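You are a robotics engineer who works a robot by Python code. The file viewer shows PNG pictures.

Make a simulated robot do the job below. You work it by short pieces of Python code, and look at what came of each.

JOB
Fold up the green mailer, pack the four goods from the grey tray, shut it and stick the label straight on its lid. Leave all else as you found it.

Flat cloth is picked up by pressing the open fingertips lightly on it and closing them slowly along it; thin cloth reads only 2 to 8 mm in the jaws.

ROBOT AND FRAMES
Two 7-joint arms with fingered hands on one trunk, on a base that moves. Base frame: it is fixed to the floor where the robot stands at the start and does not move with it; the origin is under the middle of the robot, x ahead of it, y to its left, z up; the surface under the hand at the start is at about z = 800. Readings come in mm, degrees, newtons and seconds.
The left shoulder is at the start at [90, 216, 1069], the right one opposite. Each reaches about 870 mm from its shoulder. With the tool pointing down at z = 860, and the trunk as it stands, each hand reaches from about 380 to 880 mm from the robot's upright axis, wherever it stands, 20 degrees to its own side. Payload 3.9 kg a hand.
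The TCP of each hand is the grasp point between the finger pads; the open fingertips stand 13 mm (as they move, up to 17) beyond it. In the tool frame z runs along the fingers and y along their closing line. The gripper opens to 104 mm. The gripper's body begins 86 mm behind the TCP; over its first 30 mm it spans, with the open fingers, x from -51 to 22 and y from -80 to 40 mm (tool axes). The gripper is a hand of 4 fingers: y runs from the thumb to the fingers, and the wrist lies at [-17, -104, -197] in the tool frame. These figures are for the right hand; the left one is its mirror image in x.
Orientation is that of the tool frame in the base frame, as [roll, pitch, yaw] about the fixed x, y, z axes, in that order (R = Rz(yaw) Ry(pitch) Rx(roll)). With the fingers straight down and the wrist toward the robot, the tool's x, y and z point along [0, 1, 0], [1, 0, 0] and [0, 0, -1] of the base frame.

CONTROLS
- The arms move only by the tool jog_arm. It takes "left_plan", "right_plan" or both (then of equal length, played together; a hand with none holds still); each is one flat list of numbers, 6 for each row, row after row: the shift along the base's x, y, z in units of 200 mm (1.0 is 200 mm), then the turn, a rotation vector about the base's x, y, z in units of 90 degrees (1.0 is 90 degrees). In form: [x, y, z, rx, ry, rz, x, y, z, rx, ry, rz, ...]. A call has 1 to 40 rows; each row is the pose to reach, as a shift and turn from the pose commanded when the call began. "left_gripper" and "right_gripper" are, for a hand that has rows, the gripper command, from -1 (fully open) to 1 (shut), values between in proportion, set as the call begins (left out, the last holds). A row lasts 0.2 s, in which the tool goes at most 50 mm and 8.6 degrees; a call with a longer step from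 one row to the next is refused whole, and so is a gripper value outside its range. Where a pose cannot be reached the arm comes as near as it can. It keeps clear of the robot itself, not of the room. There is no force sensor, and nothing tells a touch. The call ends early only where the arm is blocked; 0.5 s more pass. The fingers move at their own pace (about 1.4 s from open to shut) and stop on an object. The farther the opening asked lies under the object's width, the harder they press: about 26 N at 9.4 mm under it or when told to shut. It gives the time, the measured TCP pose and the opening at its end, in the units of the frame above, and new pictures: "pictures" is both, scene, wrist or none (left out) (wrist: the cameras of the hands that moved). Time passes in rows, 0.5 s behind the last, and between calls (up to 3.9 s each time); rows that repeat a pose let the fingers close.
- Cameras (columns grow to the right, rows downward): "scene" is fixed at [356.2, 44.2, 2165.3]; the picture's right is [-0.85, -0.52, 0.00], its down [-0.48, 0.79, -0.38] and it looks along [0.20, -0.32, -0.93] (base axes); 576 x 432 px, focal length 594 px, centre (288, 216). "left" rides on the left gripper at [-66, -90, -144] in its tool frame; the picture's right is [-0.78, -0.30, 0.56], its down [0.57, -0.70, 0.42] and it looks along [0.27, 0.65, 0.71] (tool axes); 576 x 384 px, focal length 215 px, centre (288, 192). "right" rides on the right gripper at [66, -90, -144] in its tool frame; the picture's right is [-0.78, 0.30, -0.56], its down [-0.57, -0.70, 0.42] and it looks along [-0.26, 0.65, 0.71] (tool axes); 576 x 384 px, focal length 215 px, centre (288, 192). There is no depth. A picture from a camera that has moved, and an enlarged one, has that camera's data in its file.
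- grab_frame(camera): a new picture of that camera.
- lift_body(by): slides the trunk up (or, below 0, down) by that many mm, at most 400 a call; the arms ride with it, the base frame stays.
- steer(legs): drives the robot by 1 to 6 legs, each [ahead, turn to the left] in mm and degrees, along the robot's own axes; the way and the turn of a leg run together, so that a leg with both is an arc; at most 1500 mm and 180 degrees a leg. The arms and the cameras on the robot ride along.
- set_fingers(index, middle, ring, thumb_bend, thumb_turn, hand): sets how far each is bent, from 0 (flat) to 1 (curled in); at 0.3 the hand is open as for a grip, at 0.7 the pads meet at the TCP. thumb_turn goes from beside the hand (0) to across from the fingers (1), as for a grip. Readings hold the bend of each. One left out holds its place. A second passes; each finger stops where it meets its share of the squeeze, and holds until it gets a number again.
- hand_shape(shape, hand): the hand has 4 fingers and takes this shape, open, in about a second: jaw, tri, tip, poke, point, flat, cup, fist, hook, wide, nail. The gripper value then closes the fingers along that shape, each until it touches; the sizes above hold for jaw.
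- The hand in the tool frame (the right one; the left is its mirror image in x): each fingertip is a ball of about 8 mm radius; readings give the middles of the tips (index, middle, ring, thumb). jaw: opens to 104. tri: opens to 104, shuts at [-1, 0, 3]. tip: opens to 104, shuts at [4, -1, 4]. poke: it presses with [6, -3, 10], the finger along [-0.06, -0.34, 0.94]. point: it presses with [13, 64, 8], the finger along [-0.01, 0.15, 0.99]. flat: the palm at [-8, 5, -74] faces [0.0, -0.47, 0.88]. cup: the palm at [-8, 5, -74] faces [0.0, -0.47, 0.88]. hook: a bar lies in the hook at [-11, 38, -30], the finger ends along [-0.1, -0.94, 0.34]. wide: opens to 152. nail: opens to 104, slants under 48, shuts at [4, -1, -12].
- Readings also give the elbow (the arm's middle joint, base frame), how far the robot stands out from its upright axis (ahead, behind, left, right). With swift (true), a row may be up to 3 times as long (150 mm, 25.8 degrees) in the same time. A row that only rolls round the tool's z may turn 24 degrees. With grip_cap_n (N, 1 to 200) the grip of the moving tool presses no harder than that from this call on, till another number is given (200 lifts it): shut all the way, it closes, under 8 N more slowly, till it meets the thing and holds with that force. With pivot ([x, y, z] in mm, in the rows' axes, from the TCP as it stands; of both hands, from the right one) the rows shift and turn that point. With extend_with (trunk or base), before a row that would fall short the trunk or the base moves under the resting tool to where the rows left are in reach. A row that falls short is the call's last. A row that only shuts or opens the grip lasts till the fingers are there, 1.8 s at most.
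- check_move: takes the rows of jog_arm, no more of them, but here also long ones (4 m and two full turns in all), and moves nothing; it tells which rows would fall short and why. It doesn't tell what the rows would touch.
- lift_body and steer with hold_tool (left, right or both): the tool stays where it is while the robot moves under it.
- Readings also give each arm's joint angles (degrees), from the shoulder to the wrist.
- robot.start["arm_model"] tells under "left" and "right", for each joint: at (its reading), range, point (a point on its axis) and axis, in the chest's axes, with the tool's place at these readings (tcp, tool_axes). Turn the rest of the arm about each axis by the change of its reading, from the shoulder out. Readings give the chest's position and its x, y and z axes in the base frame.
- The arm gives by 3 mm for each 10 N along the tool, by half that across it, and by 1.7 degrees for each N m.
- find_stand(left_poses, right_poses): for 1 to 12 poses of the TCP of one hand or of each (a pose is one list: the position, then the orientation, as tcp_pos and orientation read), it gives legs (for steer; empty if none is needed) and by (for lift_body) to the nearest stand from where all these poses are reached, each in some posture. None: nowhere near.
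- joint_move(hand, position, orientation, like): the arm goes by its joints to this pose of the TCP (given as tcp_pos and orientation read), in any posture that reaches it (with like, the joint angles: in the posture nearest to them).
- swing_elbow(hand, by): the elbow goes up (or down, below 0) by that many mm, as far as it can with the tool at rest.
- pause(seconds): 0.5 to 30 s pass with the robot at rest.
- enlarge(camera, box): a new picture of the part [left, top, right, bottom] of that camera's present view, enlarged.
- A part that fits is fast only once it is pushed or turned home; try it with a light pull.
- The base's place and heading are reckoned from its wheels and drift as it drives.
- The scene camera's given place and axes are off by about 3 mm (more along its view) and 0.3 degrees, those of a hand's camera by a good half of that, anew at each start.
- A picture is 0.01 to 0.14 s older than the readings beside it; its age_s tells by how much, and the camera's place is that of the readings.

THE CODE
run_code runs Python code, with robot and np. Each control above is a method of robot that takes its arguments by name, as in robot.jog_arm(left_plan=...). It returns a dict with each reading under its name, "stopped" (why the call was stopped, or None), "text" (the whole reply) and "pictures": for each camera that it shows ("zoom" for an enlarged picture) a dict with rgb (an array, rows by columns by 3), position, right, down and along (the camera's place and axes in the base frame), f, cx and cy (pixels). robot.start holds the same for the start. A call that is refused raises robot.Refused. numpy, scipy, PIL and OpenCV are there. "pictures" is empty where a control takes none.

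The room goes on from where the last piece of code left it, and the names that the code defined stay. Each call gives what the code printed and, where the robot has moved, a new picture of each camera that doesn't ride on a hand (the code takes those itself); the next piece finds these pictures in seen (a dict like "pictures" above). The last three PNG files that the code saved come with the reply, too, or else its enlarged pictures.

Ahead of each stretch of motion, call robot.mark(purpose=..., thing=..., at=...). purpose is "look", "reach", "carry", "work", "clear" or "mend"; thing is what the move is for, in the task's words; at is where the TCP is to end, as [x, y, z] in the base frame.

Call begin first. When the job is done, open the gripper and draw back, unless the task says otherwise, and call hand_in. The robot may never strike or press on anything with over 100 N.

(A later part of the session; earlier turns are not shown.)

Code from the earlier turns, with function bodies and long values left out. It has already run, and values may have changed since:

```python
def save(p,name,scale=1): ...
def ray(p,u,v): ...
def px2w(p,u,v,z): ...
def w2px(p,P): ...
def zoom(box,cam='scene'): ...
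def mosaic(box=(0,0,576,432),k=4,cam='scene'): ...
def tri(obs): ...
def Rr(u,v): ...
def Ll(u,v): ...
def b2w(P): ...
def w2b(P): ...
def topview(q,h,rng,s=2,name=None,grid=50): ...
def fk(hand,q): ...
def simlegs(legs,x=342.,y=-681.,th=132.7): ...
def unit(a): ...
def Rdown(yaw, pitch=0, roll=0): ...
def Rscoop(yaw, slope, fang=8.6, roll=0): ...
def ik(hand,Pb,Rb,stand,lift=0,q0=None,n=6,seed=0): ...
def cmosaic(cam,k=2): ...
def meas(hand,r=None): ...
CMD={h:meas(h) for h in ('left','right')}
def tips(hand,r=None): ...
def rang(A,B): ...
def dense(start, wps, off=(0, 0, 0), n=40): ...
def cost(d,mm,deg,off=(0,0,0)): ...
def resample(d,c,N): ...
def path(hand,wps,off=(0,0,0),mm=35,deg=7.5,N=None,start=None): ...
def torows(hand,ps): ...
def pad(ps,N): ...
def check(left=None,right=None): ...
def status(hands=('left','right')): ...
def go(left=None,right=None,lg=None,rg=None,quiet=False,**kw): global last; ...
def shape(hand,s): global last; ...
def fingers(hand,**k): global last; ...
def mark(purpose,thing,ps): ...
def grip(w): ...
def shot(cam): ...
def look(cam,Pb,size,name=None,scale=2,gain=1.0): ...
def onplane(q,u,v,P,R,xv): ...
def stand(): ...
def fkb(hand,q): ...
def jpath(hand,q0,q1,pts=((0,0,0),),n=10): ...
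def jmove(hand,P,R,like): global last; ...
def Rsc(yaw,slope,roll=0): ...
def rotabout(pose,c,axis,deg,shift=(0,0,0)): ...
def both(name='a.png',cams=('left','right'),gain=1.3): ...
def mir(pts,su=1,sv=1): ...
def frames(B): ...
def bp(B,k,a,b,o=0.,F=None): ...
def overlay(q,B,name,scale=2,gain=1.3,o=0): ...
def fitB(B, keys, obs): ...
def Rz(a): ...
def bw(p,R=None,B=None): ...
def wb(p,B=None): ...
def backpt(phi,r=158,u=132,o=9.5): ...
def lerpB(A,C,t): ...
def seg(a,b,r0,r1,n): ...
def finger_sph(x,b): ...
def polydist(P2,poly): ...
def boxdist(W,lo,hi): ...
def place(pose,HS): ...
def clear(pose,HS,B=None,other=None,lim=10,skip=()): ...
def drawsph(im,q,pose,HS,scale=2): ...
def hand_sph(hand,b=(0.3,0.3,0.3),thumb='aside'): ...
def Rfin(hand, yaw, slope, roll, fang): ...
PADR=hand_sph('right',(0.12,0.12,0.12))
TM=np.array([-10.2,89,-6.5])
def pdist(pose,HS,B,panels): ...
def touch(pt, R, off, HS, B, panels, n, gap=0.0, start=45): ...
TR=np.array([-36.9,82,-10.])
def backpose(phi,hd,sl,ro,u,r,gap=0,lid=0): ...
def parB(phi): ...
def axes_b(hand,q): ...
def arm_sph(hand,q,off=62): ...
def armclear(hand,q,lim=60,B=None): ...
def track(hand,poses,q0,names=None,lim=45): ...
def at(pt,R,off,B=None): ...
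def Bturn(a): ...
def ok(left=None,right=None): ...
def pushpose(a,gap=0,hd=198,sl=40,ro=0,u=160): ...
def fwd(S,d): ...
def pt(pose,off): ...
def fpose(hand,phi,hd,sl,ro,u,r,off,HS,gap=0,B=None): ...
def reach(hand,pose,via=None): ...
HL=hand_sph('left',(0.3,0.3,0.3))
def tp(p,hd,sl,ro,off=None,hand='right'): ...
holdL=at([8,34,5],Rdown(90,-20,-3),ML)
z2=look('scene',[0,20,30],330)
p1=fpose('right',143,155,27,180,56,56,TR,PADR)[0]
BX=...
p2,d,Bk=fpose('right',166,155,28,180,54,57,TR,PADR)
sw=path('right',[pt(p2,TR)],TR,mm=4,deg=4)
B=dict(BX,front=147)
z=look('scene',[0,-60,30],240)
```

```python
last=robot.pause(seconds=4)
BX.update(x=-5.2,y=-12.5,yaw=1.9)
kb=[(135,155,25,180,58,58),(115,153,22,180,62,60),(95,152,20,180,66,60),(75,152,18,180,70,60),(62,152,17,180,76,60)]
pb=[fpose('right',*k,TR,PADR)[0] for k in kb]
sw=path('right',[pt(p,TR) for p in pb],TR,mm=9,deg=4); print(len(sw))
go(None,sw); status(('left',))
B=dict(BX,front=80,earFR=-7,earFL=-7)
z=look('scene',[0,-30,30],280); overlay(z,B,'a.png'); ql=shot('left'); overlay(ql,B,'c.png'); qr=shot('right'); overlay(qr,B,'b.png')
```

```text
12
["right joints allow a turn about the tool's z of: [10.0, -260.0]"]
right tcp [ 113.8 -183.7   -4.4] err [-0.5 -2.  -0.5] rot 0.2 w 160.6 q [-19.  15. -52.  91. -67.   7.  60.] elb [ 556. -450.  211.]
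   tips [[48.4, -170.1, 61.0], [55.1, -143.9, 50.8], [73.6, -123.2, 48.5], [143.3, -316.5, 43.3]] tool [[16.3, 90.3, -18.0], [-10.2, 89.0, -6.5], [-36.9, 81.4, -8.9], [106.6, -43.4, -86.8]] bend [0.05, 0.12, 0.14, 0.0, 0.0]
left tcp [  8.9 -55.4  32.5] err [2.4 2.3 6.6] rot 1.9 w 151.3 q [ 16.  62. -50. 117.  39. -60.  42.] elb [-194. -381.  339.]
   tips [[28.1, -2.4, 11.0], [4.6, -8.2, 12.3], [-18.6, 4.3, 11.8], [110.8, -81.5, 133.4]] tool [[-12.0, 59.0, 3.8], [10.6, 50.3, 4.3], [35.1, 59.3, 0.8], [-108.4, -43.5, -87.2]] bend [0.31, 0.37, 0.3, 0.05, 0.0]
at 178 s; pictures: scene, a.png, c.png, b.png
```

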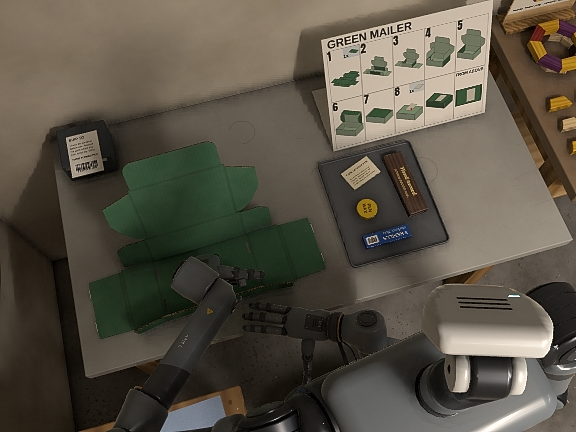

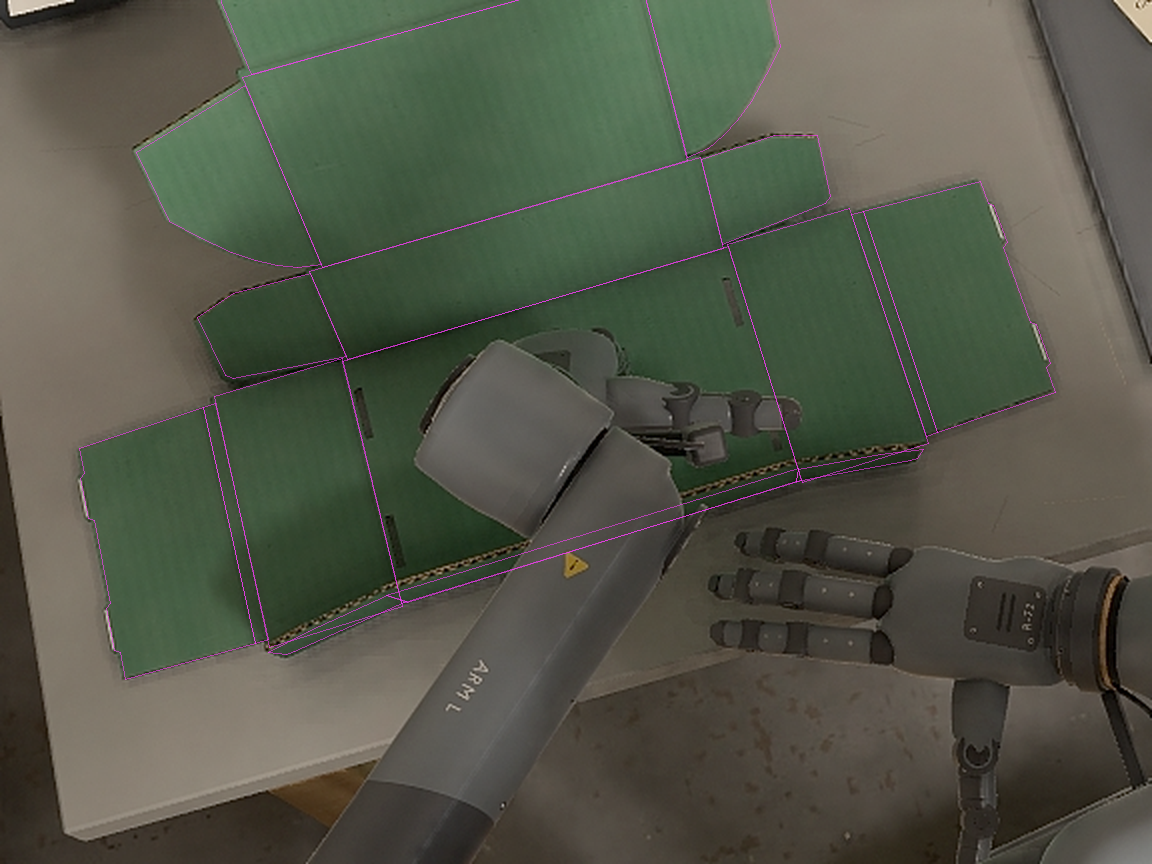

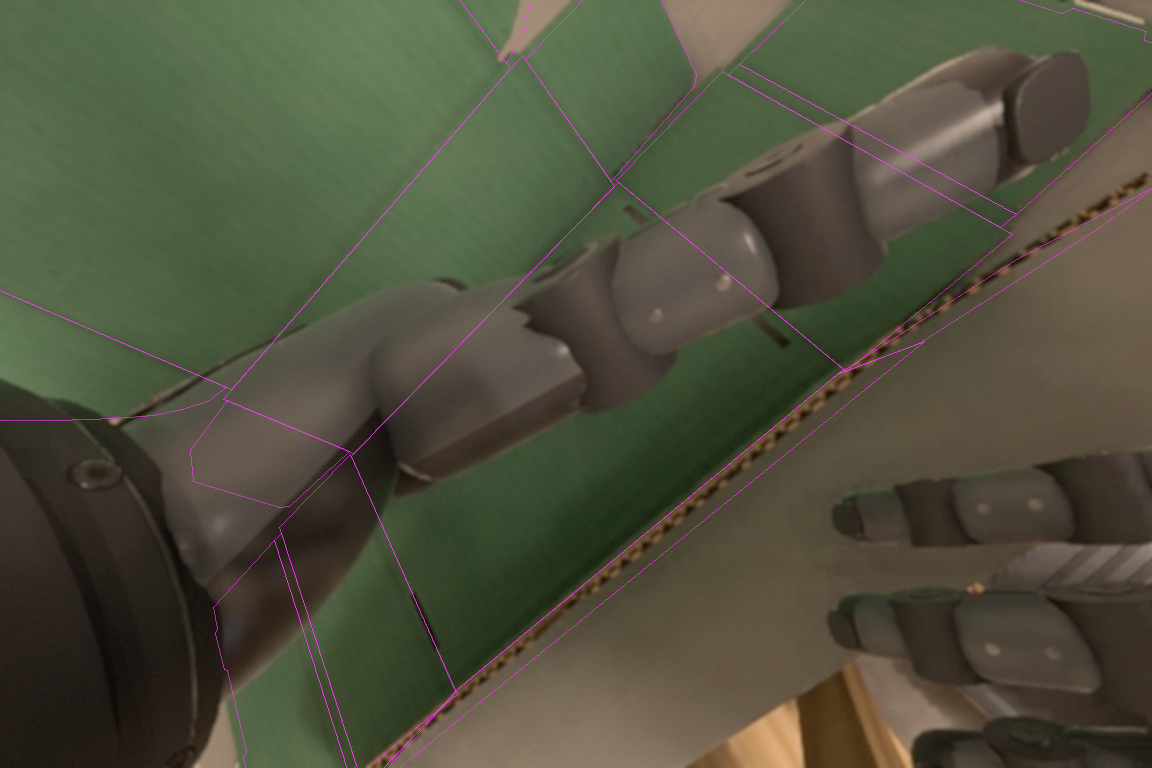

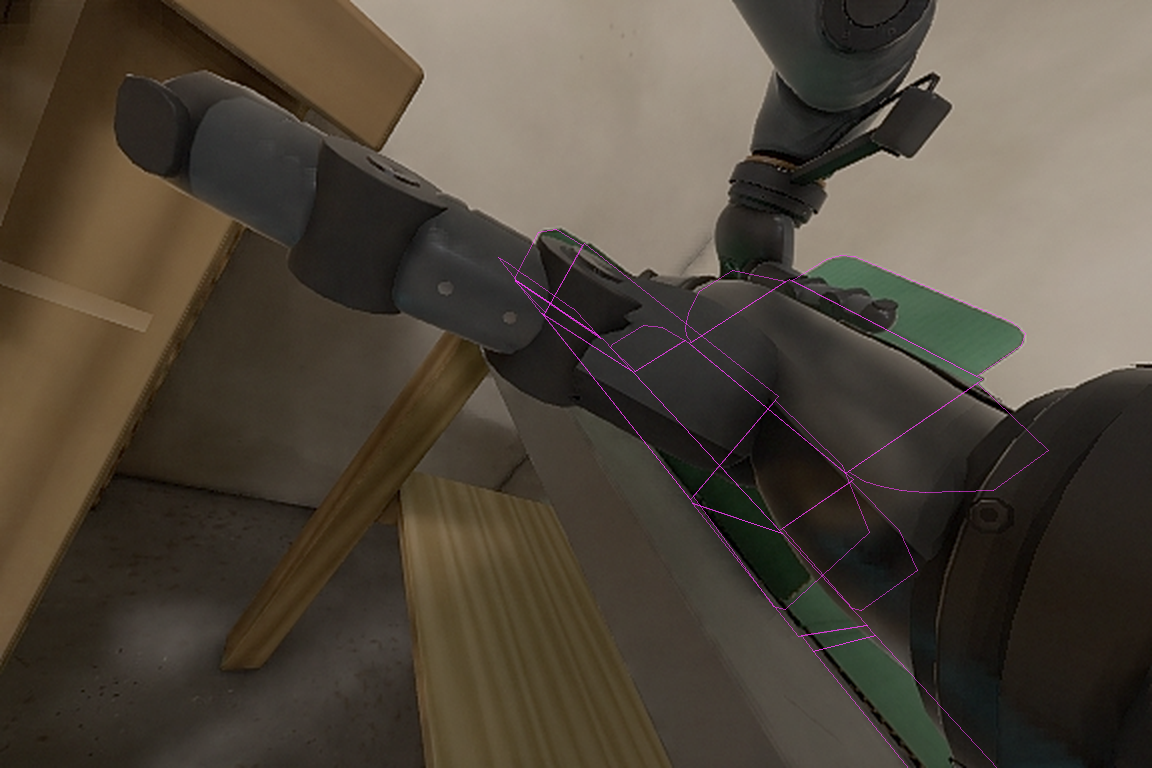

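```python
BX=fitB(dict(BX,front=83,earFR=-7,earFL=-7),['x','y','yaw','front','back','lid','earFR','earFL','earBR','earBL'],[(z,'inR',273.5,69.5,979,181),(z,'inR',273.5,-69.5,1055,392),(z,'inL',-273.5,69.5,79,449),(z,'inL',-273.5,-69.5,125,680),(z,'base',-111.5,40,363,412),(z,'base',111.5,40,733,301),(z,'base',-111.5,-40,394,541),(z,'front',-114.5,-150.5,396,584),(z,'front',114.5,-150.5,794,463),(z,'earFL',-185,-132,267,649),(z,'earFR',185,-132,920,445),(ql,'earFR',160,-145,1146,179),(z,'earBL',-185,132,195,319),(z,'earBR',185,132,817,135),(z,'dustL',-173,267,133,150),(z,'lid',-107,296,241,70),(ql,'back',114.5,150,520,55)])
def epose(ear,e,hd,sl,dist,r,gap=0,B=None,ro=180,off=None,HS=None,hand='right',start=40):
    Bk=dict(B or BX); Bk[ear]=e; F=frames(Bk); su=1 if ear[-1]=='R' else -1; sv=1 if ear[-2]=='B' else -1
    p=bp(Bk,ear,su*(114.5+dist),sv*(75+r)); n=-F[ear][0][:,2]
    pose,d=touch(p,Rz(Bk['yaw'])@Rfin(hand,hd,sl,ro,39),TM if off is None else off,HS or PADR,Bk,(ear,),n,gap,start)
    return pose,d,Bk
JL=hand_sph('left',(0.68,0.68,0.68),3)
pinL=at([-28,-77,53],Rdown(90,0),(0,0,0))
B=dict(BX,front=88)
kF=[(-7,165,38,40,32,8),(-7,165,38,40,32),(20,165,38,42,30),(45,165,39,44,28),(70,165,40,48,26),(90,165,42,58,24),(110,166,43,68,24),(130,168,44,72,24),(152,172,45,70,24)]
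pF=[]
for k in kF:
    pose,d,Bk=epose('earFR',*k,B=B); pF.append(pose); print(k[0],pt(pose,TM)[0].round(),d,clear(pose,PADR,Bk,(pinL,JL),lim=10,skip=('earFR',)))
q=track('right',pF,[0,25,-70,95,-40,-30,50])
B['earFR']=85
kB=[(-7,190,30,56,26,8),(-7,190,30,56,26),(20,190,31,52,24),(45,188,32,48,22),(70,186,34,46,20),(90,184,36,50,18),(110,182,38,60,16),(138,178,40,68,14)]
pB=[]
for k in kB:
    pose,d,Bk=epose('earBR',*k,B=B,start=70); pB.append(pose); print(k[0],pt(pose,TM)[0].round(),d,clear(pose,PADR,Bk,(pinL,JL),lim=10,skip=('earBR',)))
q=track('right',pB,q); track('left',[pinL],last['left_joint angles'])
```

```text
{'x': -3.1, 'y': -13.0, 'yaw': 2.3, 'front': 82.0, 'back': 60.2, 'lid': 5.2, 'earFR': -9.4, 'earFL': -5.6, 'earBR': -4.9, 'earBL': -4.8} res mm [ 2.4  3.   3.1  3.9  4.2  3.1  5.2  5.   4.2  3.2  4.7 21.3  2.7  1.8
  3.3  1.6  0.9]
-7 [ 151. -130.   32.] (np.float64(7.908174999318977), 'ring/earFR', array([ 177., -120.])) {}
-7 [ 151. -122.   32.] (np.float64(0.045634999863809256), 'ring/earFR', array([ 177., -120.])) {}
20 [163. -93.  31.] (np.float64(0.02189367922200347), 'ringtip/earFR', array([ 176., -107.])) {}
45 [156. -63.  30.] (np.float64(0.03767461420528484), 'ringtip/earFR', array([ 183., -105.])) {}
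70 [138. -42.  29.] (np.float64(0.04806601377470976), 'middletip/earFR', array([ 163., -100.])) {}
90 [122. -26.  28.] (np.float64(0.048530405105797314), 'middletip/earFR', array([173., -98.])) {}
110 [103. -15.  28.] (np.float64(0.038557349673231656), 'indextip/earFR', array([ 160., -103.])) {}
130 [ 83. -16.  28.] (np.float64(0.027858361978228885), 'indextip/earFR', array([ 167., -103.])) {}
152 [ 63. -29.  27.] (np.float64(0.09606773960329917), 'indextip/earFR', array([ 170., -104.])) {}
0 0.0 [ 20.  54. -84. 118.  -1. -20.  34.] elb [ 692. -246.  304.] wr [ 378. -174.  173.] {}
1 0.0 [ 21.  54. -84. 118.   0. -19.  33.] elb [ 691. -241.  307.] wr [ 378. -166.  174.] {}
2 0.0 [ 23.  55. -82. 117.  10. -17.  26.] elb [ 693. -234.  315.] wr [ 390. -137.  173.] {}
3 0.0 [ 19.  51. -71. 116.  30. -24.   4.] elb [ 681. -244.  294.] wr [ 381. -107.  176.] {}
4 0.0 [ 14.  42. -61. 113.  39. -34.  -9.] elb [ 653. -260.  263.] wr [361. -85. 179.] {}
5 0.0 [ 15.  36. -58. 109.  40. -40. -12.] elb [ 628. -257.  248.] wr [339. -68. 185.] {}
6 0.0 [ 19.  34. -59. 106.  41. -41. -12.] elb [ 611. -237.  248.] wr [318. -53. 189.] {}
7 0.0 [ 23.  31. -61. 103.  43. -42. -11.] elb [ 595. -220.  251.] wr [296. -45. 193.] {}
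8 0.0 [ 27.  29. -64. 101.  46. -44. -13.] elb [ 581. -205.  255.] wr [275. -43. 196.] {}
-7 [157. 123.   0.] (np.float64(8.040253019948292), 'index/earBR', array([194., 101.])) {'index/table': -3, 'indextip/table': -6, 'middle/table': -3, 'middletip/table': -8, 'ring/table': -2, 'ringtip/table': -6, 'thumb/tray': 6, 'thumbtip/tray': 5, 'cam/goods': 10, 'wrist/sheet': -7}
-7 [158. 115.   5.] (np.float64(0.04993996769122333), 'index/earBR', array([187.,  97.])) {'index/table': 2, 'indextip/table': -2, 'middle/table': 1, 'middletip/table': -4, 'ring/table': 3, 'ringtip/table': -2, 'thumbtip/tray': 10, 'wrist/sheet': 1}
20 [164.  84.  20.] (np.float64(0.07474745262798521), 'indextip/earBR', array([184.,  90.])) {}
45 [154.  59.  32.] (np.float64(0.0872822428457507), 'indextip/earBR', array([184.,  88.])) {}
70 [134.  43.  39.] (np.float64(0.09647628062826996), 'middletip/earBR', array([160.,  95.])) {}
90 [120.  33.  42.] (np.float64(0.09602416085367693), 'middletip/earBR', array([164.,  93.])) {}
110 [100.  22.  45.] (np.float64(0.09396638083536679), 'ringtip/earBR', array([153., 106.])) {'index/earFR': 5, 'indextip/earFR': 7}
138 [73. 20. 44.] (np.float64(0.08067449930583415), 'ringtip/earBR', array([164., 104.])) {'index/earFR': 5}
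0 14.2 [  51.    8.  -22.   21.   91.  -70. -107.] elb [ 449. -119.  323.] wr [399. 164. 119.] {'fore/sheet': 14}
1 7.7 [  51.    8.  -22.   21.   91.  -72. -106.] elb [ 450. -119.  323.] wr [400. 164. 119.] {'fore/sheet': 13}
2 0.0 [ 38.  19. -34.  53.  96. -68. -91.] elb [ 522. -155.  280.] wr [404. 143. 133.] {}
3 0.0 [ 31.  24. -37.  70.  93. -63. -80.] elb [ 557. -181.  265.] wr [393. 110. 149.] {}
4 0.0 [ 29.  27. -42.  80.  89. -57. -70.] elb [ 571. -189.  262.] wr [371.  84. 164.] {}
5 0.0 [ 29.  29. -46.  86.  84. -53. -61.] elb [ 580. -191.  264.] wr [354.  65. 175.] {}
6 0.0 [ 30.  30. -51.  91.  78. -48. -51.] elb [ 583. -187.  268.] wr [330.  46. 187.] {}
7 0.0 [ 32.  29. -57.  92.  70. -43. -37.] elb [ 574. -179.  272.] wr [299.  28. 193.] {}
0 0.0 [ -4.  75. -47. 127.   2. -44.  73.] elb [-219. -462.  386.] wr [ -41. -196.  250.] {}
at 178 s; pictures: none, as the robot has not moved
```

```python
BX=fitB(dict(BX,front=83,earFR=-7,earFL=-7,back=64,lid=1),['x','y','yaw','front','back','lid','earFR','earFL','earBR','earBL'],[(z,'inR',273.5,69.5,979,181),(z,'inR',273.5,-69.5,1055,392),(z,'inL',-273.5,69.5,79,449),(z,'inL',-273.5,-69.5,125,680),(z,'base',-111.5,40,363,412),(z,'base',111.5,40,733,301),(z,'base',-111.5,-40,394,541),(z,'front',-114.5,-150.5,396,584),(z,'front',114.5,-150.5,794,463),(z,'earFL',-185,-132,267,649),(z,'earFR',185,-132,920,445),(z,'earBL',-185,132,195,319),(z,'earBR',185,132,817,135),(z,'dustL',-173,267,133,150),(z,'lid',-107,296,241,70),(ql,'back',114.5,150,520,55)])
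pinL=at([-28,-77.5,53],Rdown(90,0),(0,0,0))
B=dict(BX,front=88,earFR=85)
kB=[(-6,178,40,62,58,8),(-6,178,40,62,58),(20,180,39,56,44),(45,182,38,50,30),(70,182,38,46,20),(90,182,39,50,16),(110,180,40,60,12),(138,178,42,68,10)]
pB=[]
for k in kB:
    pose,d,Bk=epose('earBR',*k,B=B,start=70); pB.append(pose); print(k[0],pt(pose,TM)[0].round(),d,clear(pose,PADR,Bk,(pinL,JL),lim=14,skip=('earBR',)))
q=track('right',pB,q)
# left hand: out of the box, over the front wall; right hand: to the front ear
B=dict(BX,front=86)
pF=[epose('earFR',*k,B=B)[0] for k in kF]
up=(CMD['left'][0]+[-8,-6,80],CMD['left'][1]); ov=(pinL[0]+[0,0,52],pinL[1])
lp=path('left',[up,ov],mm=32,deg=6)
rp=path('right',[pt(pF[0],TM)],TM,mm=25,deg=5,N=len(lp))
for a,b in zip(lp,rp): print(pt(b,TM)[0].round(),clear(b,PADR,BX,(a,HL),lim=15),'|',a[0].round(),clear(a,HL,BX,lim=12))
print(ok(lp,rp))
```

```text
{'x': -5.6, 'y': -11.9, 'yaw': 2.0, 'front': 82.7, 'back': 65.2, 'lid': -1.5, 'earFR': -7.7, 'earFL': -7.9, 'earBR': -7.3, 'earBL': -6.7} res mm [0.9 1.  0.3 0.6 1.4 0.8 2.  6.8 1.4 0.4 0.8 0.5 0.4 1.4 1.1 0.5]
-6 [160. 141.  32.] (np.float64(8.039246376188323), 'index/earBR', array([194., 136.])) {}
-6 [162. 132.  36.] (np.float64(0.07023736706735306), 'index/earBR', array([194., 136.])) {}
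20 [167.  94.  39.] (np.float64(0.06848047179221162), 'indextip/earBR', array([185., 112.])) {}
45 [155.  61.  38.] (np.float64(0.08310295266126033), 'indextip/earBR', array([185.,  98.])) {}
70 [132.  40.  36.] (np.float64(0.09661609475222122), 'middletip/earBR', array([160.,  95.])) {}
90 [118.  29.  37.] (np.float64(0.09610910061491218), 'middletip/earBR', array([164.,  91.])) {}
110 [98. 17. 38.] (np.float64(0.0946450950431803), 'ringtip/earBR', array([152., 100.])) {'index/earFR': -1, 'indextip/earFR': 3}
138 [71. 15. 36.] (np.float64(0.07926144918755007), 'ringtip/earBR', array([163.,  98.])) {'index/earFR': -2}
0 0.0 [ 40.  26. -44.  64.  90. -55. -67.] elb [ 548. -145.  295.] wr [387. 148. 182.] {}
1 0.0 [ 37.  26. -41.  69.  86. -56. -65.] elb [ 555. -156.  285.] wr [388. 138. 186.] {}
2 0.0 [ 31.  30. -41.  79.  85. -56. -63.] elb [ 582. -177.  276.] wr [396. 108. 184.] {}
3 0.0 [ 29.  31. -43.  84.  85. -55. -62.] elb [ 590. -189.  270.] wr [385.  84. 180.] {}
4 0.0 [ 28.  31. -47.  88.  82. -51. -57.] elb [ 589. -193.  267.] wr [362.  63. 178.] {}
5 0.0 [ 29.  31. -50.  90.  79. -49. -52.] elb [ 588. -190.  269.] wr [345.  51. 183.] {}
6 0.0 [ 30.  31. -55.  93.  73. -46. -44.] elb [ 587. -188.  270.] wr [323.  32. 187.] {}
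7 0.0 [ 33.  29. -59.  93.  67. -43. -34.] elb [ 572. -177.  273.] wr [292.  22. 194.] {}
[  69. -140.   48.] {} | [  4. -60.  54.] {}
[  82. -139.   45.] {} | [  1. -62.  82.] {}
[  95. -137.   42.] {} | [ -3. -65. 106.] {}
[ 108. -136.   39.] {} | [-10. -71. 106.] {}
[ 121. -134.   36.] {'ring/earFR': 12, 'ringtip/earFR': 12} | [-17. -78. 105.] {}
[ 135. -132.   33.] {'ring/earFR': 8, 'ringtip/earFR': 9} | [-24. -84. 105.] {}
[ 148. -131.   30.] {'ring/earFR': 4, 'ringtip/earFR': 7} | [-31. -90. 105.] {}
every row is in reach
at 178 s; pictures: scene
```

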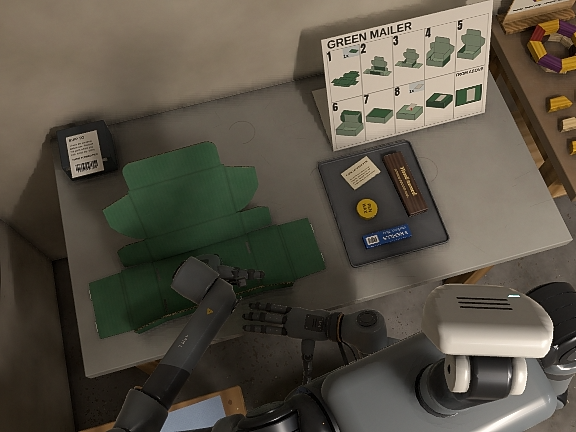

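```python
mark('reach','front wall of the green mailer',[pinL])
rp=path('right',[(pt(pF[0],TM)[0]+[0,-4,0],pF[0][1])],TM,mm=25,deg=5,N=len(lp))
go(lp,rp,quiet=True)
go([CMD['left']]*3,lg=0.0)
print(last['left_shape'])
z=look('scene',[0,-30,30],280); overlay(z,BX,'a.png'); ql=shot('left'); overlay(ql,BX,'c.png'); status(('right',))
```

```text
["left joints allow a turn about the tool's z of: [40.0, -100.0]", "right joints allow a turn about the tool's z of: [160.0, -220.0]"]
["left joints allow a turn about the tool's z of: [40.0, -100.0]"]
left tcp [-30.2 -92.  104.3] err [ 0.7 -1.6 -0.7] rot 0.1 w 52.5 q [-10.  78. -35. 135.  12. -49.  66.] elb [-221. -478.  405.]
   tips [[-21.3, -58.1, 99.8], [-42.9, -58.4, 99.8], [-63.4, -59.5, 103.4], [-29.0, -127.1, 101.6]] tool [[-10.1, 33.5, 4.4], [11.5, 34.0, 4.5], [32.0, 33.6, 0.9], [0.0, -35.2, 2.8]] bend [0.5, 0.5, 0.5, 0.51, 1.0]
jaw
right tcp [ 228.5 -164.5    3.5] err [ 0.1 -0.5 -0.3] rot 0.2 w 160.6 q [  36.   54. -100.  112.  -31.  -17.   75.] elb [ 677. -191.  335.]
   tips [[143.2, -161.3, 41.5], [147.9, -135.2, 30.0], [161.7, -111.0, 30.6], [264.6, -282.4, 78.2]] tool [[16.3, 90.3, -18.0], [-10.2, 89.0, -6.5], [-36.9, 81.4, -8.9], [106.6, -43.4, -86.8]] bend [0.05, 0.12, 0.14, 0.0, 0.0]
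at 182 s; pictures: scene, a.png, c.png
```

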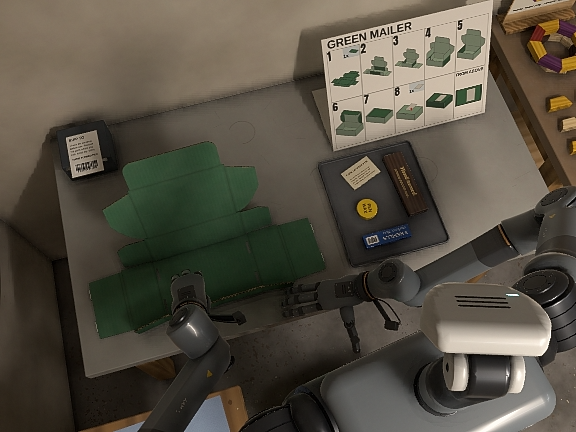

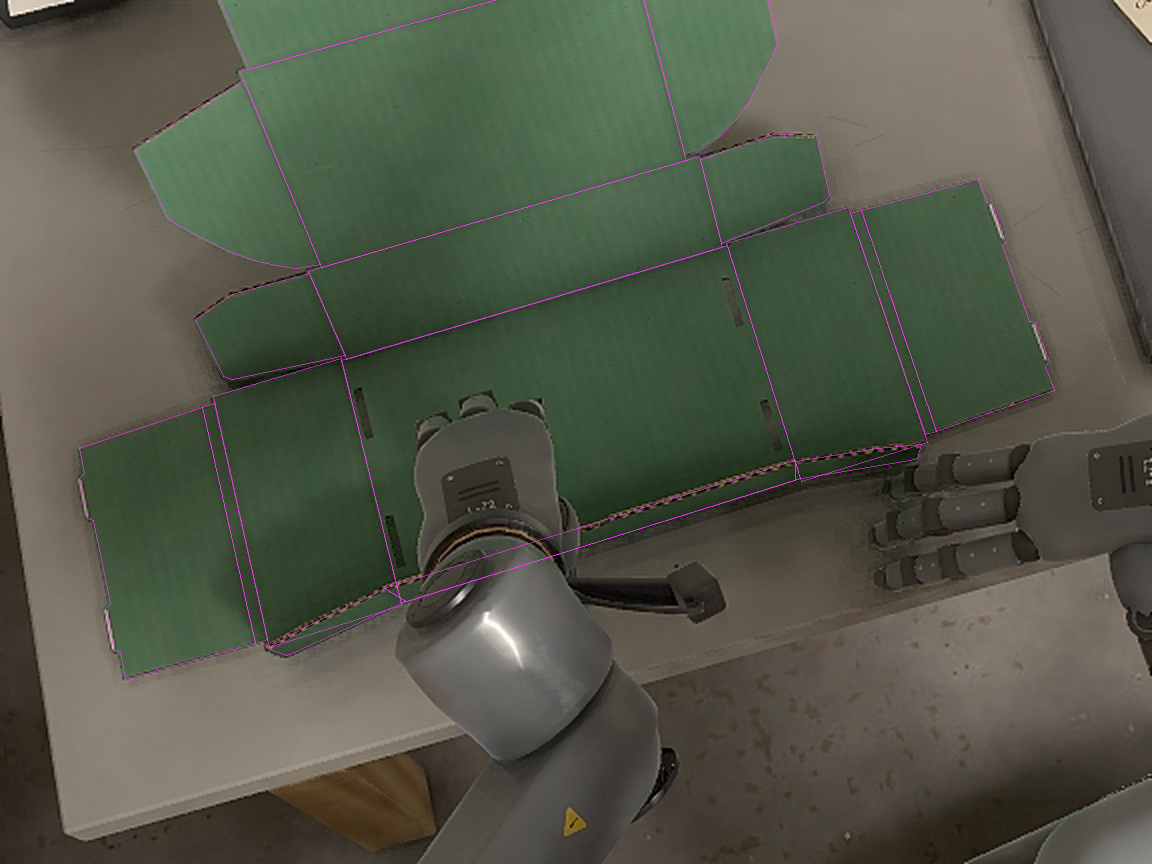

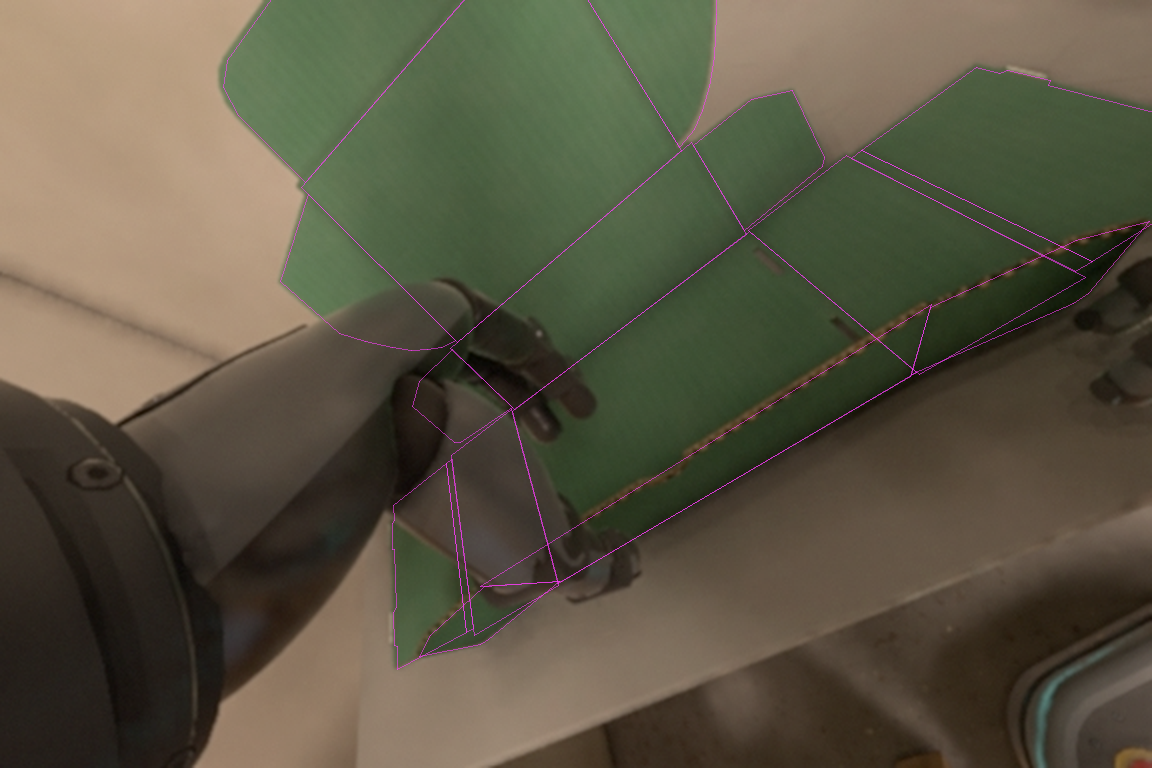

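```python
pinL=at([-28,-79,54],Rdown(90,0),(0,0,0))
go(path('left',[pinL],mm=20),lg=0.4,quiet=True)
go([pinL],lg=1.0)
pinL2=(pinL[0]+[0,0,-3.],pinL[1])
go([pinL2])
z=look('scene',[0,-30,30],280); B=dict(BX,front=86); overlay(z,B,'a.png'); ql=shot('left'); overlay(ql,B,'c.png')
```

```text
["left joints allow a turn about the tool's z of: [40.0, -110.0]"]
["left joints allow a turn about the tool's z of: [40.0, -110.0]"]
left tcp [-29.8 -93.6  52.3] err [ 1.  -1.8 -1.7] rot 0.2 w 0.3 q [-10.  70. -40. 127.   5. -46.  65.] elb [-205. -480.  365.]
   tips [[-22.6, -87.6, 49.4], [-40.8, -88.3, 50.1], [-59.4, -90.4, 52.1], [-29.2, -101.8, 51.1]] tool [[-7.4, 5.8, 2.9], [10.9, 5.6, 2.2], [29.5, 4.1, 0.3], [-0.3, -8.2, 1.2]] bend [0.71, 0.71, 0.71, 0.69, 1.0]
["left joints allow a turn about the tool's z of: [40.0, -110.0]"]
left tcp [-29.4 -92.5  52. ] err [ 1.4 -0.7  1. ] rot 0.2 w 0.2 q [-10.  70. -40. 127.   4. -45.  64.] elb [-207. -484.  365.]
   tips [[-22.2, -86.4, 49.1], [-40.5, -87.2, 49.8], [-58.6, -89.1, 52.0], [-28.9, -100.7, 50.8]] tool [[-7.4, 5.8, 2.9], [10.9, 5.6, 2.2], [29.0, 4.3, 0.1], [-0.3, -8.2, 1.2]] bend [0.71, 0.71, 0.71, 0.69, 1.0]
at 185 s; pictures: scene, a.png, c.png
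```

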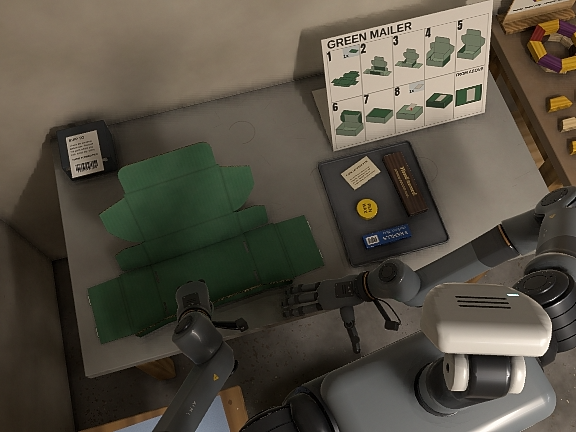

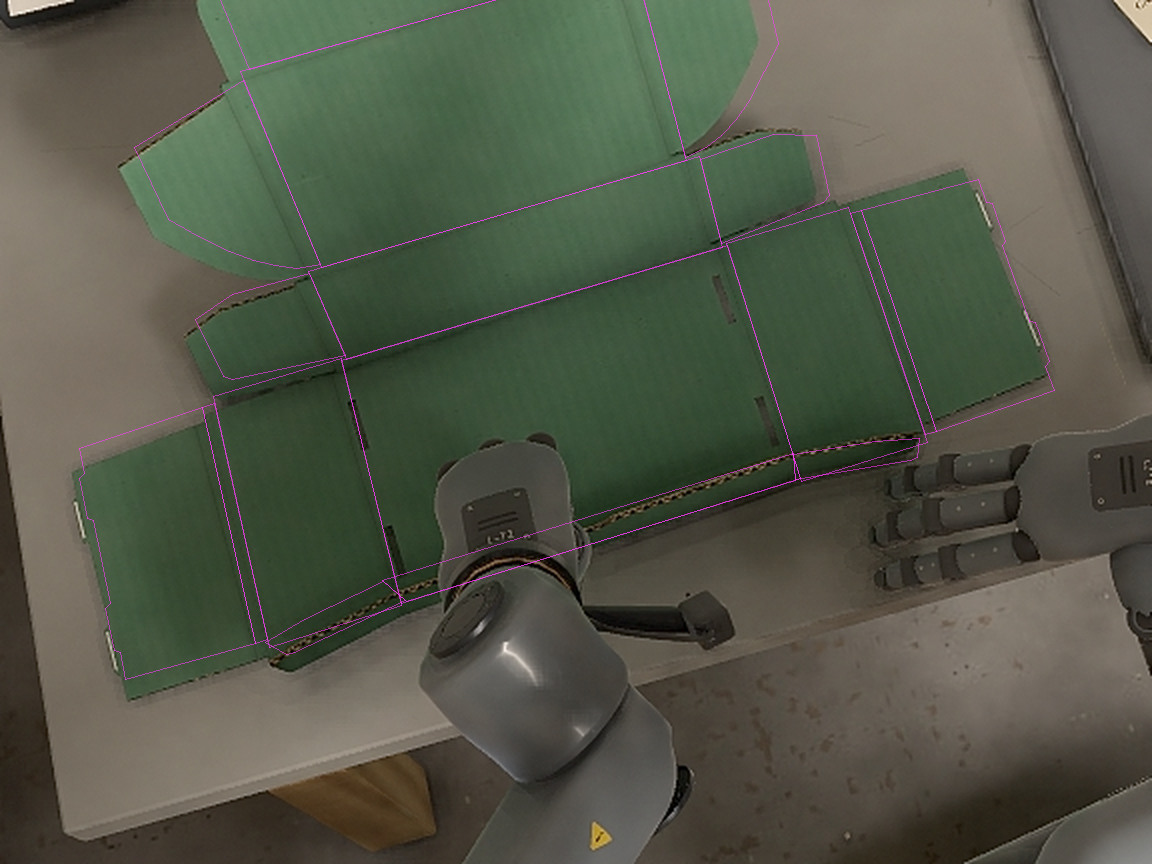

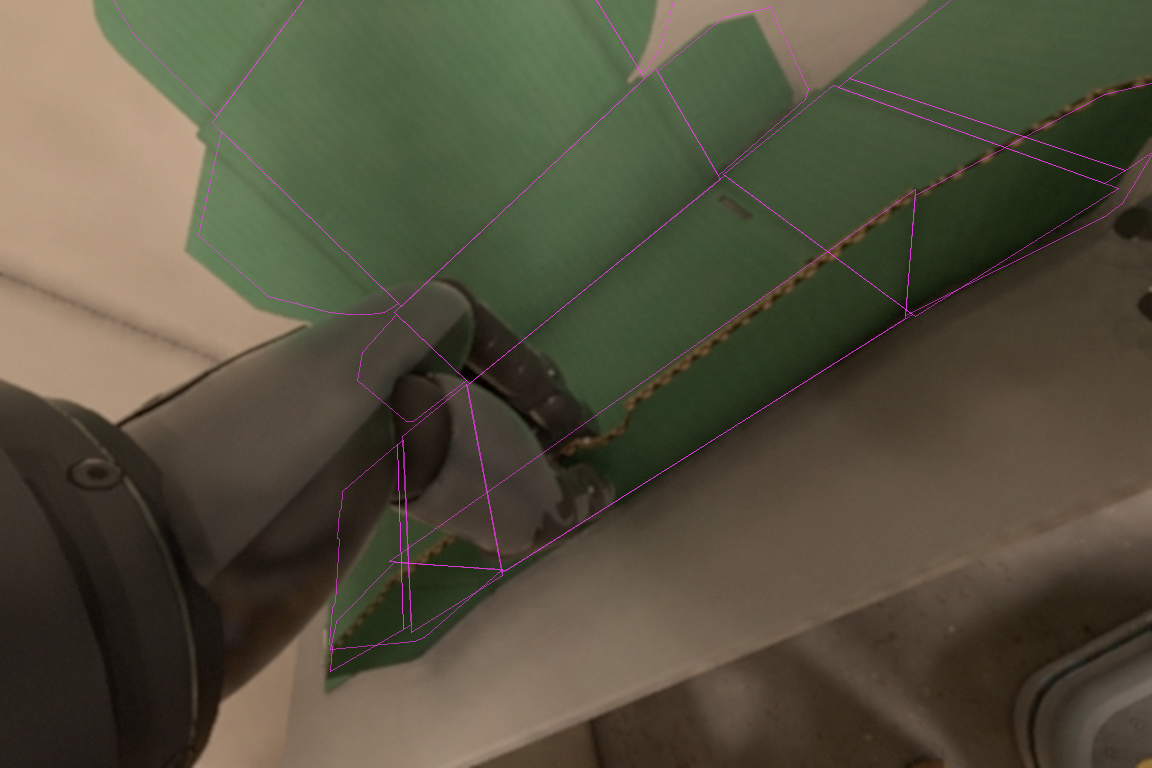

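```python
BX=fitB(dict(BX,yaw=4),['x','y','yaw','front','back','lid'],[(z,'inR',273.5,69.5,964,169),(z,'inR',273.5,-69.5,1048,375),(z,'inL',-273.5,69.5,72,471),(z,'inL',-273.5,-69.5,127,700),(z,'base',-111.5,40,358,424),(z,'base',111.5,40,724,299),(z,'base',111.5,-40,767,421),(z,'earFL',-185,-132,271,664),(z,'earFR',185,-132,914,436),(z,'earBL',-185,132,185,335),(z,'earBR',185,132,801,130),(z,'dustL',-173,267,119,168),(z,'lid',-107,296,224,87),(ql,'dustL',-173,267,186,248),(ql,'lid',-107,296,197,134),(ql,'earBR',185,132,753,14)])
kF=[(-7,165,38,40,32),(20,165,38,42,30),(45,165,39,44,28),(70,165,40,48,26),(90,165,42,58,24),(110,166,43,68,24),(130,168,44,72,24),(154,172,45,70,24)]
pF=[]
for k in kF:
    pose,d,Bk=epose('earFR',*k); pF.append(pose); print(k[0],pt(pose,TM)[0].round(),d,clear(pose,PADR,Bk,(pinL,JL),lim=10,skip=('earFR',)))
sw=path('right',[pt(p,TM) for p in pF],TM,mm=16,deg=6); print(len(sw),ok(None,sw))
```

```text
{'x': -9.1, 'y': -12.5, 'yaw': 4.1, 'front': 81.9, 'back': 66.0, 'lid': -1.7} res mm [0.3 0.8 1.6 1.5 1.  0.4 0.5 0.6 2.2 0.5 0.3 0.8 0.4 2.3 2.3 1.4]
-7 [ 149. -121.   27.] (np.float64(0.034097963824422095), 'ring/earFR', array([ 185., -126.])) {}
20 [160. -90.  30.] (np.float64(0.021800428878986366), 'ringtip/earFR', array([ 176., -104.])) {}
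45 [152. -61.  32.] (np.float64(0.03759049380146706), 'ringtip/earFR', array([ 183., -103.])) {}
70 [133. -40.  33.] (np.float64(0.048098578546138526), 'middletip/earFR', array([ 163., -100.])) {}
90 [116. -24.  33.] (np.float64(0.04853040510582396), 'middletip/earFR', array([173., -98.])) {}
110 [ 97. -15.  35.] (np.float64(0.03887919184597877), 'indextip/earFR', array([ 161., -106.])) {}
130 [ 77. -16.  35.] (np.float64(0.028476631140094355), 'indextip/earFR', array([ 167., -106.])) {}
154 [ 56. -31.  33.] (np.float64(0.09651028518065097), 'indextip/earFR', array([ 171., -106.])) {}
13 every row is in reach
at 185 s; pictures: scene
```

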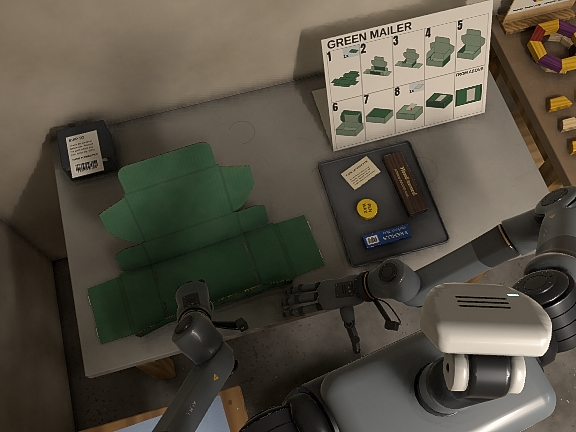

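```python
kF[1]=(20,165,38,39,30); kF[2]=(45,165,39,39,28)
pF=[epose('earFR',*k)[0] for k in kF]
sw=path('right',[pt(p,TM) for p in pF],TM,mm=16,deg=6)
mark('work','front right ear of the green mailer',sw)
go(None,sw); status(('left',))
B=dict(BX,earFR=154)
z=look('scene',[30,-30,30],240); overlay(z,B,'a.png'); ql=shot('left'); overlay(ql,B,'c.png')
```

```text
["right joints allow a turn about the tool's z of: [150.0, -170.0]"]
right tcp [142.6 -46.8  17.1] err [-0.5  0.3 -0.3] rot 0.2 w 160.6 q [  71.   34. -116.   91.   -6.   -3.   80.] elb [540. -77. 414.]
   tips [[53.8, -56.9, 44.7], [55.7, -30.5, 33.0], [66.7, -4.4, 33.6], [187.5, -156.5, 99.2]] tool [[16.3, 90.3, -18.0], [-10.2, 89.0, -6.5], [-37.0, 80.0, -8.2], [106.6, -43.4, -86.8]] bend [0.05, 0.12, 0.14, 0.0, 0.0]
left tcp [-31.3 -92.   51.6] err [-0.4 -0.2  0.6] rot 0.2 w 0.2 q [-10.  70. -40. 127.   4. -46.  65.] elb [-205. -485.  362.]
   tips [[-24.6, -84.9, 47.1], [-41.9, -87.7, 48.9], [-61.4, -90.3, 52.6], [-30.7, -100.2, 50.4]] tool [[-6.9, 6.8, 4.5], [10.5, 4.6, 2.7], [30.1, 2.8, -0.9], [-0.3, -8.2, 1.2]] bend [0.7, 0.71, 0.71, 0.69, 1.0]
at 188 s; pictures: scene, a.png, c.png
```

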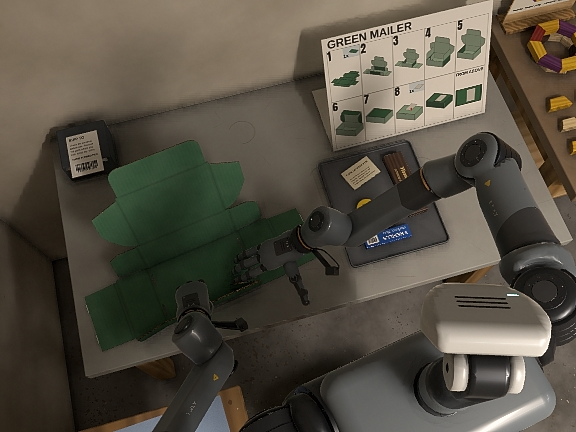

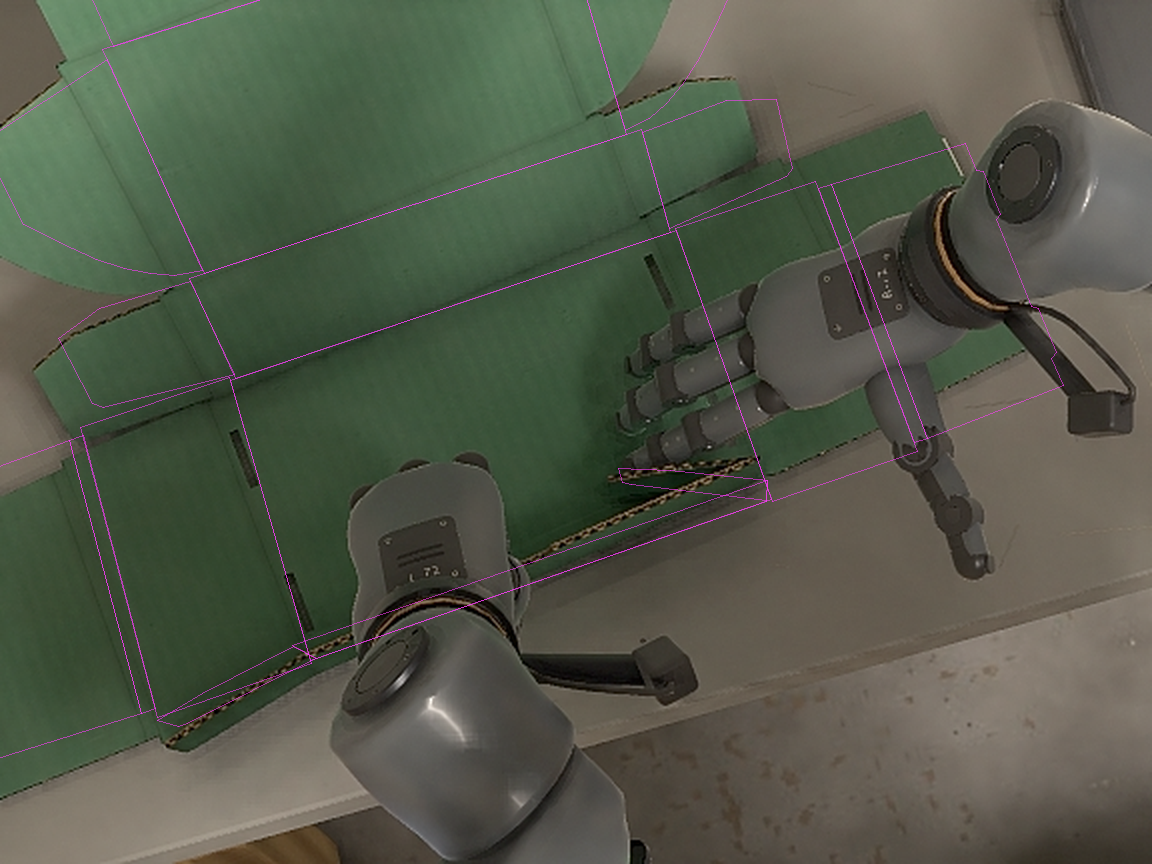

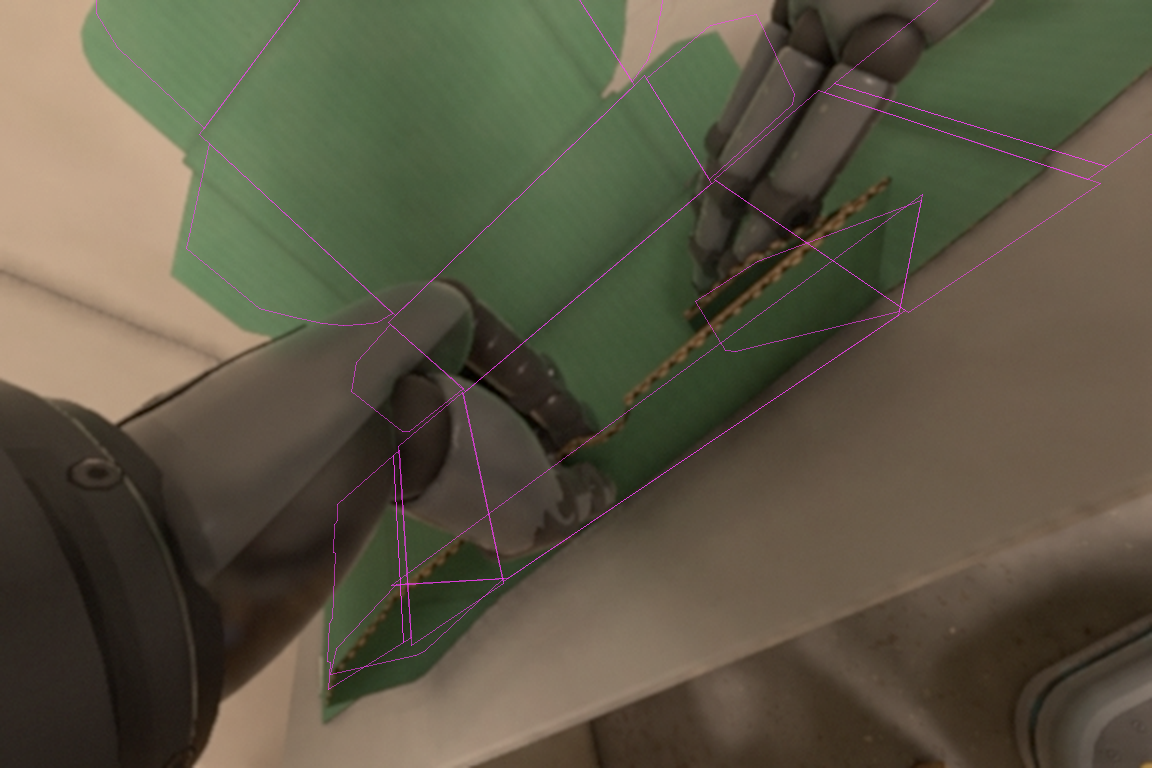

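```python
BX=fitB(dict(BX,yaw=7.5,earFR=160),['x','y','yaw','front','back','lid','earFR'],[(z,'inR',273.5,69.5,924,112),(z,'outL',-193.5,76.5,66,456),(z,'base',-111.5,40,244,459),(z,'base',111.5,40,660,280),(z,'base',-111.5,-40,299,602),(z,'earFL',-185,-132,167,745),(z,'earFR',185,-132,609,479),(z,'front',114.5,-150.5,759,458),(z,'earBL',-185,132,33,368),(z,'earBR',185,132,735,78),(z,'lid',-107,296,57,65),(ql,'dustL',-173,267,171,273),(ql,'lid',-107,296,183,157),(ql,'earBR',185,132,716,32),(ql,'earFR',185,-132,686,316),(ql,'front',114.5,-150.5,889,180)])
B=dict(BX,earFR=90)
back=[epose('earFR',*k)[0] for k in [(130,168,44,72,24),(108,168,43,68,24),(85,168,42,58,26)]]
kB=[(-6,174,42,62,58,9),(-6,174,42,62,58),(20,176,40,56,44),(45,178,39,48,30),(70,180,40,46,20),(90,180,44,50,16),(110,178,49,60,12),(138,176,52,68,10)]
pB=[]
for k in kB:
    pose,d,Bk=epose('earBR',*k,B=B,start=70); pB.append(pose); print(k[0],pt(pose,TM)[0].round(),d,clear(pose,PADR,Bk,(pinL,JL),lim=14,skip=('earBR',)))
via=[(bw([205,20,52]),pB[0][1]),(bw([212,120,45]),pB[0][1])]
rp=path('right',[pt(p,TM) for p in back],TM,mm=20,deg=6); rp+=path('right',via+[pt(pB[0],TM)],TM,mm=35,deg=6,start=rp[-1])
for b in rp: print(pt(b,TM)[0].round(),clear(b,PADR,B,(pinL,JL),lim=12))
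sw=path('right',[pt(p,TM) for p in pB[1:]],TM,mm=16,deg=6,start=rp[-1])
print(ok(None,rp+sw)); q=track('right',rp[::3]+pB,last['right_joint angles'])
```

```text
{'x': -16.1, 'y': -9.0, 'yaw': 8.5, 'front': 80.6, 'back': 65.1, 'lid': -1.6, 'earFR': 162.2} res mm [1.4 1.7 2.1 0.1 1.  1.1 0.4 0.2 1.1 0.3 2.7 1.  4.1 0.8 1.  0.6]
-6 [131. 165.  31.] (np.float64(9.08609812530435), 'index/earBR', array([192., 136.])) {'wrist/sheet': 3}
-6 [133. 155.  35.] (np.float64(0.040162484416155664), 'index/earBR', array([192., 136.])) {'wrist/sheet': 9}
20 [144. 116.  38.] (np.float64(0.07348679107402134), 'indextip/earBR', array([184., 112.])) {}
45 [135.  84.  37.] (np.float64(0.07979728362122707), 'indextip/earBR', array([183.,  98.])) {}
70 [115.  58.  36.] (np.float64(0.09621480808157479), 'indextip/earBR', array([183.,  88.])) {}
90 [102.  45.  37.] (np.float64(0.09622250452528114), 'middletip/earBR', array([164.,  91.])) {}
110 [83. 32. 38.] (np.float64(0.09552198979833193), 'ringtip/earBR', array([153., 101.])) {'index/earFR': 4, 'indextip/earFR': 4}
138 [57. 27. 36.] (np.float64(0.0803325365475196), 'ringtip/earBR', array([163.,  99.])) {'index/earFR': 4}
[ 65. -15.  35.] {'index/earFR': -10, 'middle/earFR': -8, 'ring/earFR': 2}
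[79. -5. 36.] {'index/earFR': -8, 'indextip/earFR': 7, 'middle/earFR': -12, 'middletip/earFR': 10, 'ring/earFR': 10}
[98. -6. 36.] {'index/earFR': -3, 'indextip/earFR': -9, 'middle/earFR': -6, 'middletip/earFR': -8, 'ringtip/earFR': 11}
[115. -13.  36.] {'indextip/earFR': 8, 'middle/earFR': 10, 'middletip/earFR': 5}
[142.   8.  43.] {}
[169.  29.  49.] {}
[183.  56.  51.] {}
[180.  90.  49.] {}
[177. 125.  46.] {}
[160. 149.  40.] {'indextip/earBR': 9, 'wrist/sheet': 9}
[131. 165.  31.] {'index/earBR': 8, 'wrist/sheet': 3}
every row is in reach
0 0.0 [ 60.  39. -99. 100.  47. -16.  16.] elb [575. -99. 376.] wr [280. -22. 202.] {}
1 0.0 [ 35.  43. -71. 105.  61. -31. -19.] elb [ 631. -173.  309.] wr [336. -20. 194.] {}
2 0.0 [ 31.  42. -50.  93.  86. -50. -53.] elb [ 631. -180.  301.] wr [403.  72. 208.] {}
3 0.0 [ 43.  23. -42.  60.  88. -60. -69.] elb [ 533. -135.  302.] wr [381. 165. 197.] {}
4 0.0 [ 49.  16. -42.  45.  90. -59. -75.] elb [ 484. -119.  318.] wr [351. 181. 188.] {}
5 0.0 [ 47.  19. -43.  52.  89. -58. -71.] elb [ 503. -126.  310.] wr [354. 172. 192.] {}
6 0.0 [ 39.  24. -43.  67.  88. -58. -68.] elb [ 543. -149.  290.] wr [369. 141. 188.] {}
7 0.0 [ 36.  26. -44.  73.  87. -57. -66.] elb [ 555. -161.  281.] wr [361. 117. 183.] {}
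8 0.0 [ 36.  26. -48.  77.  86. -55. -62.] elb [ 556. -162.  281.] wr [338.  98. 186.] {}
9 0.0 [ 38.  28. -54.  82.  81. -53. -53.] elb [ 559. -154.  290.] wr [313.  84. 202.] {}
10 0.0 [ 42.  29. -61.  87.  74. -51. -39.] elb [ 557. -143.  301.] wr [281.  61. 221.] {}
11 0.0 [ 45.  26. -66.  87.  69. -50. -29.] elb [ 538. -133.  307.] wr [246.  48. 229.] {}
at 188 s; pictures: scene
```

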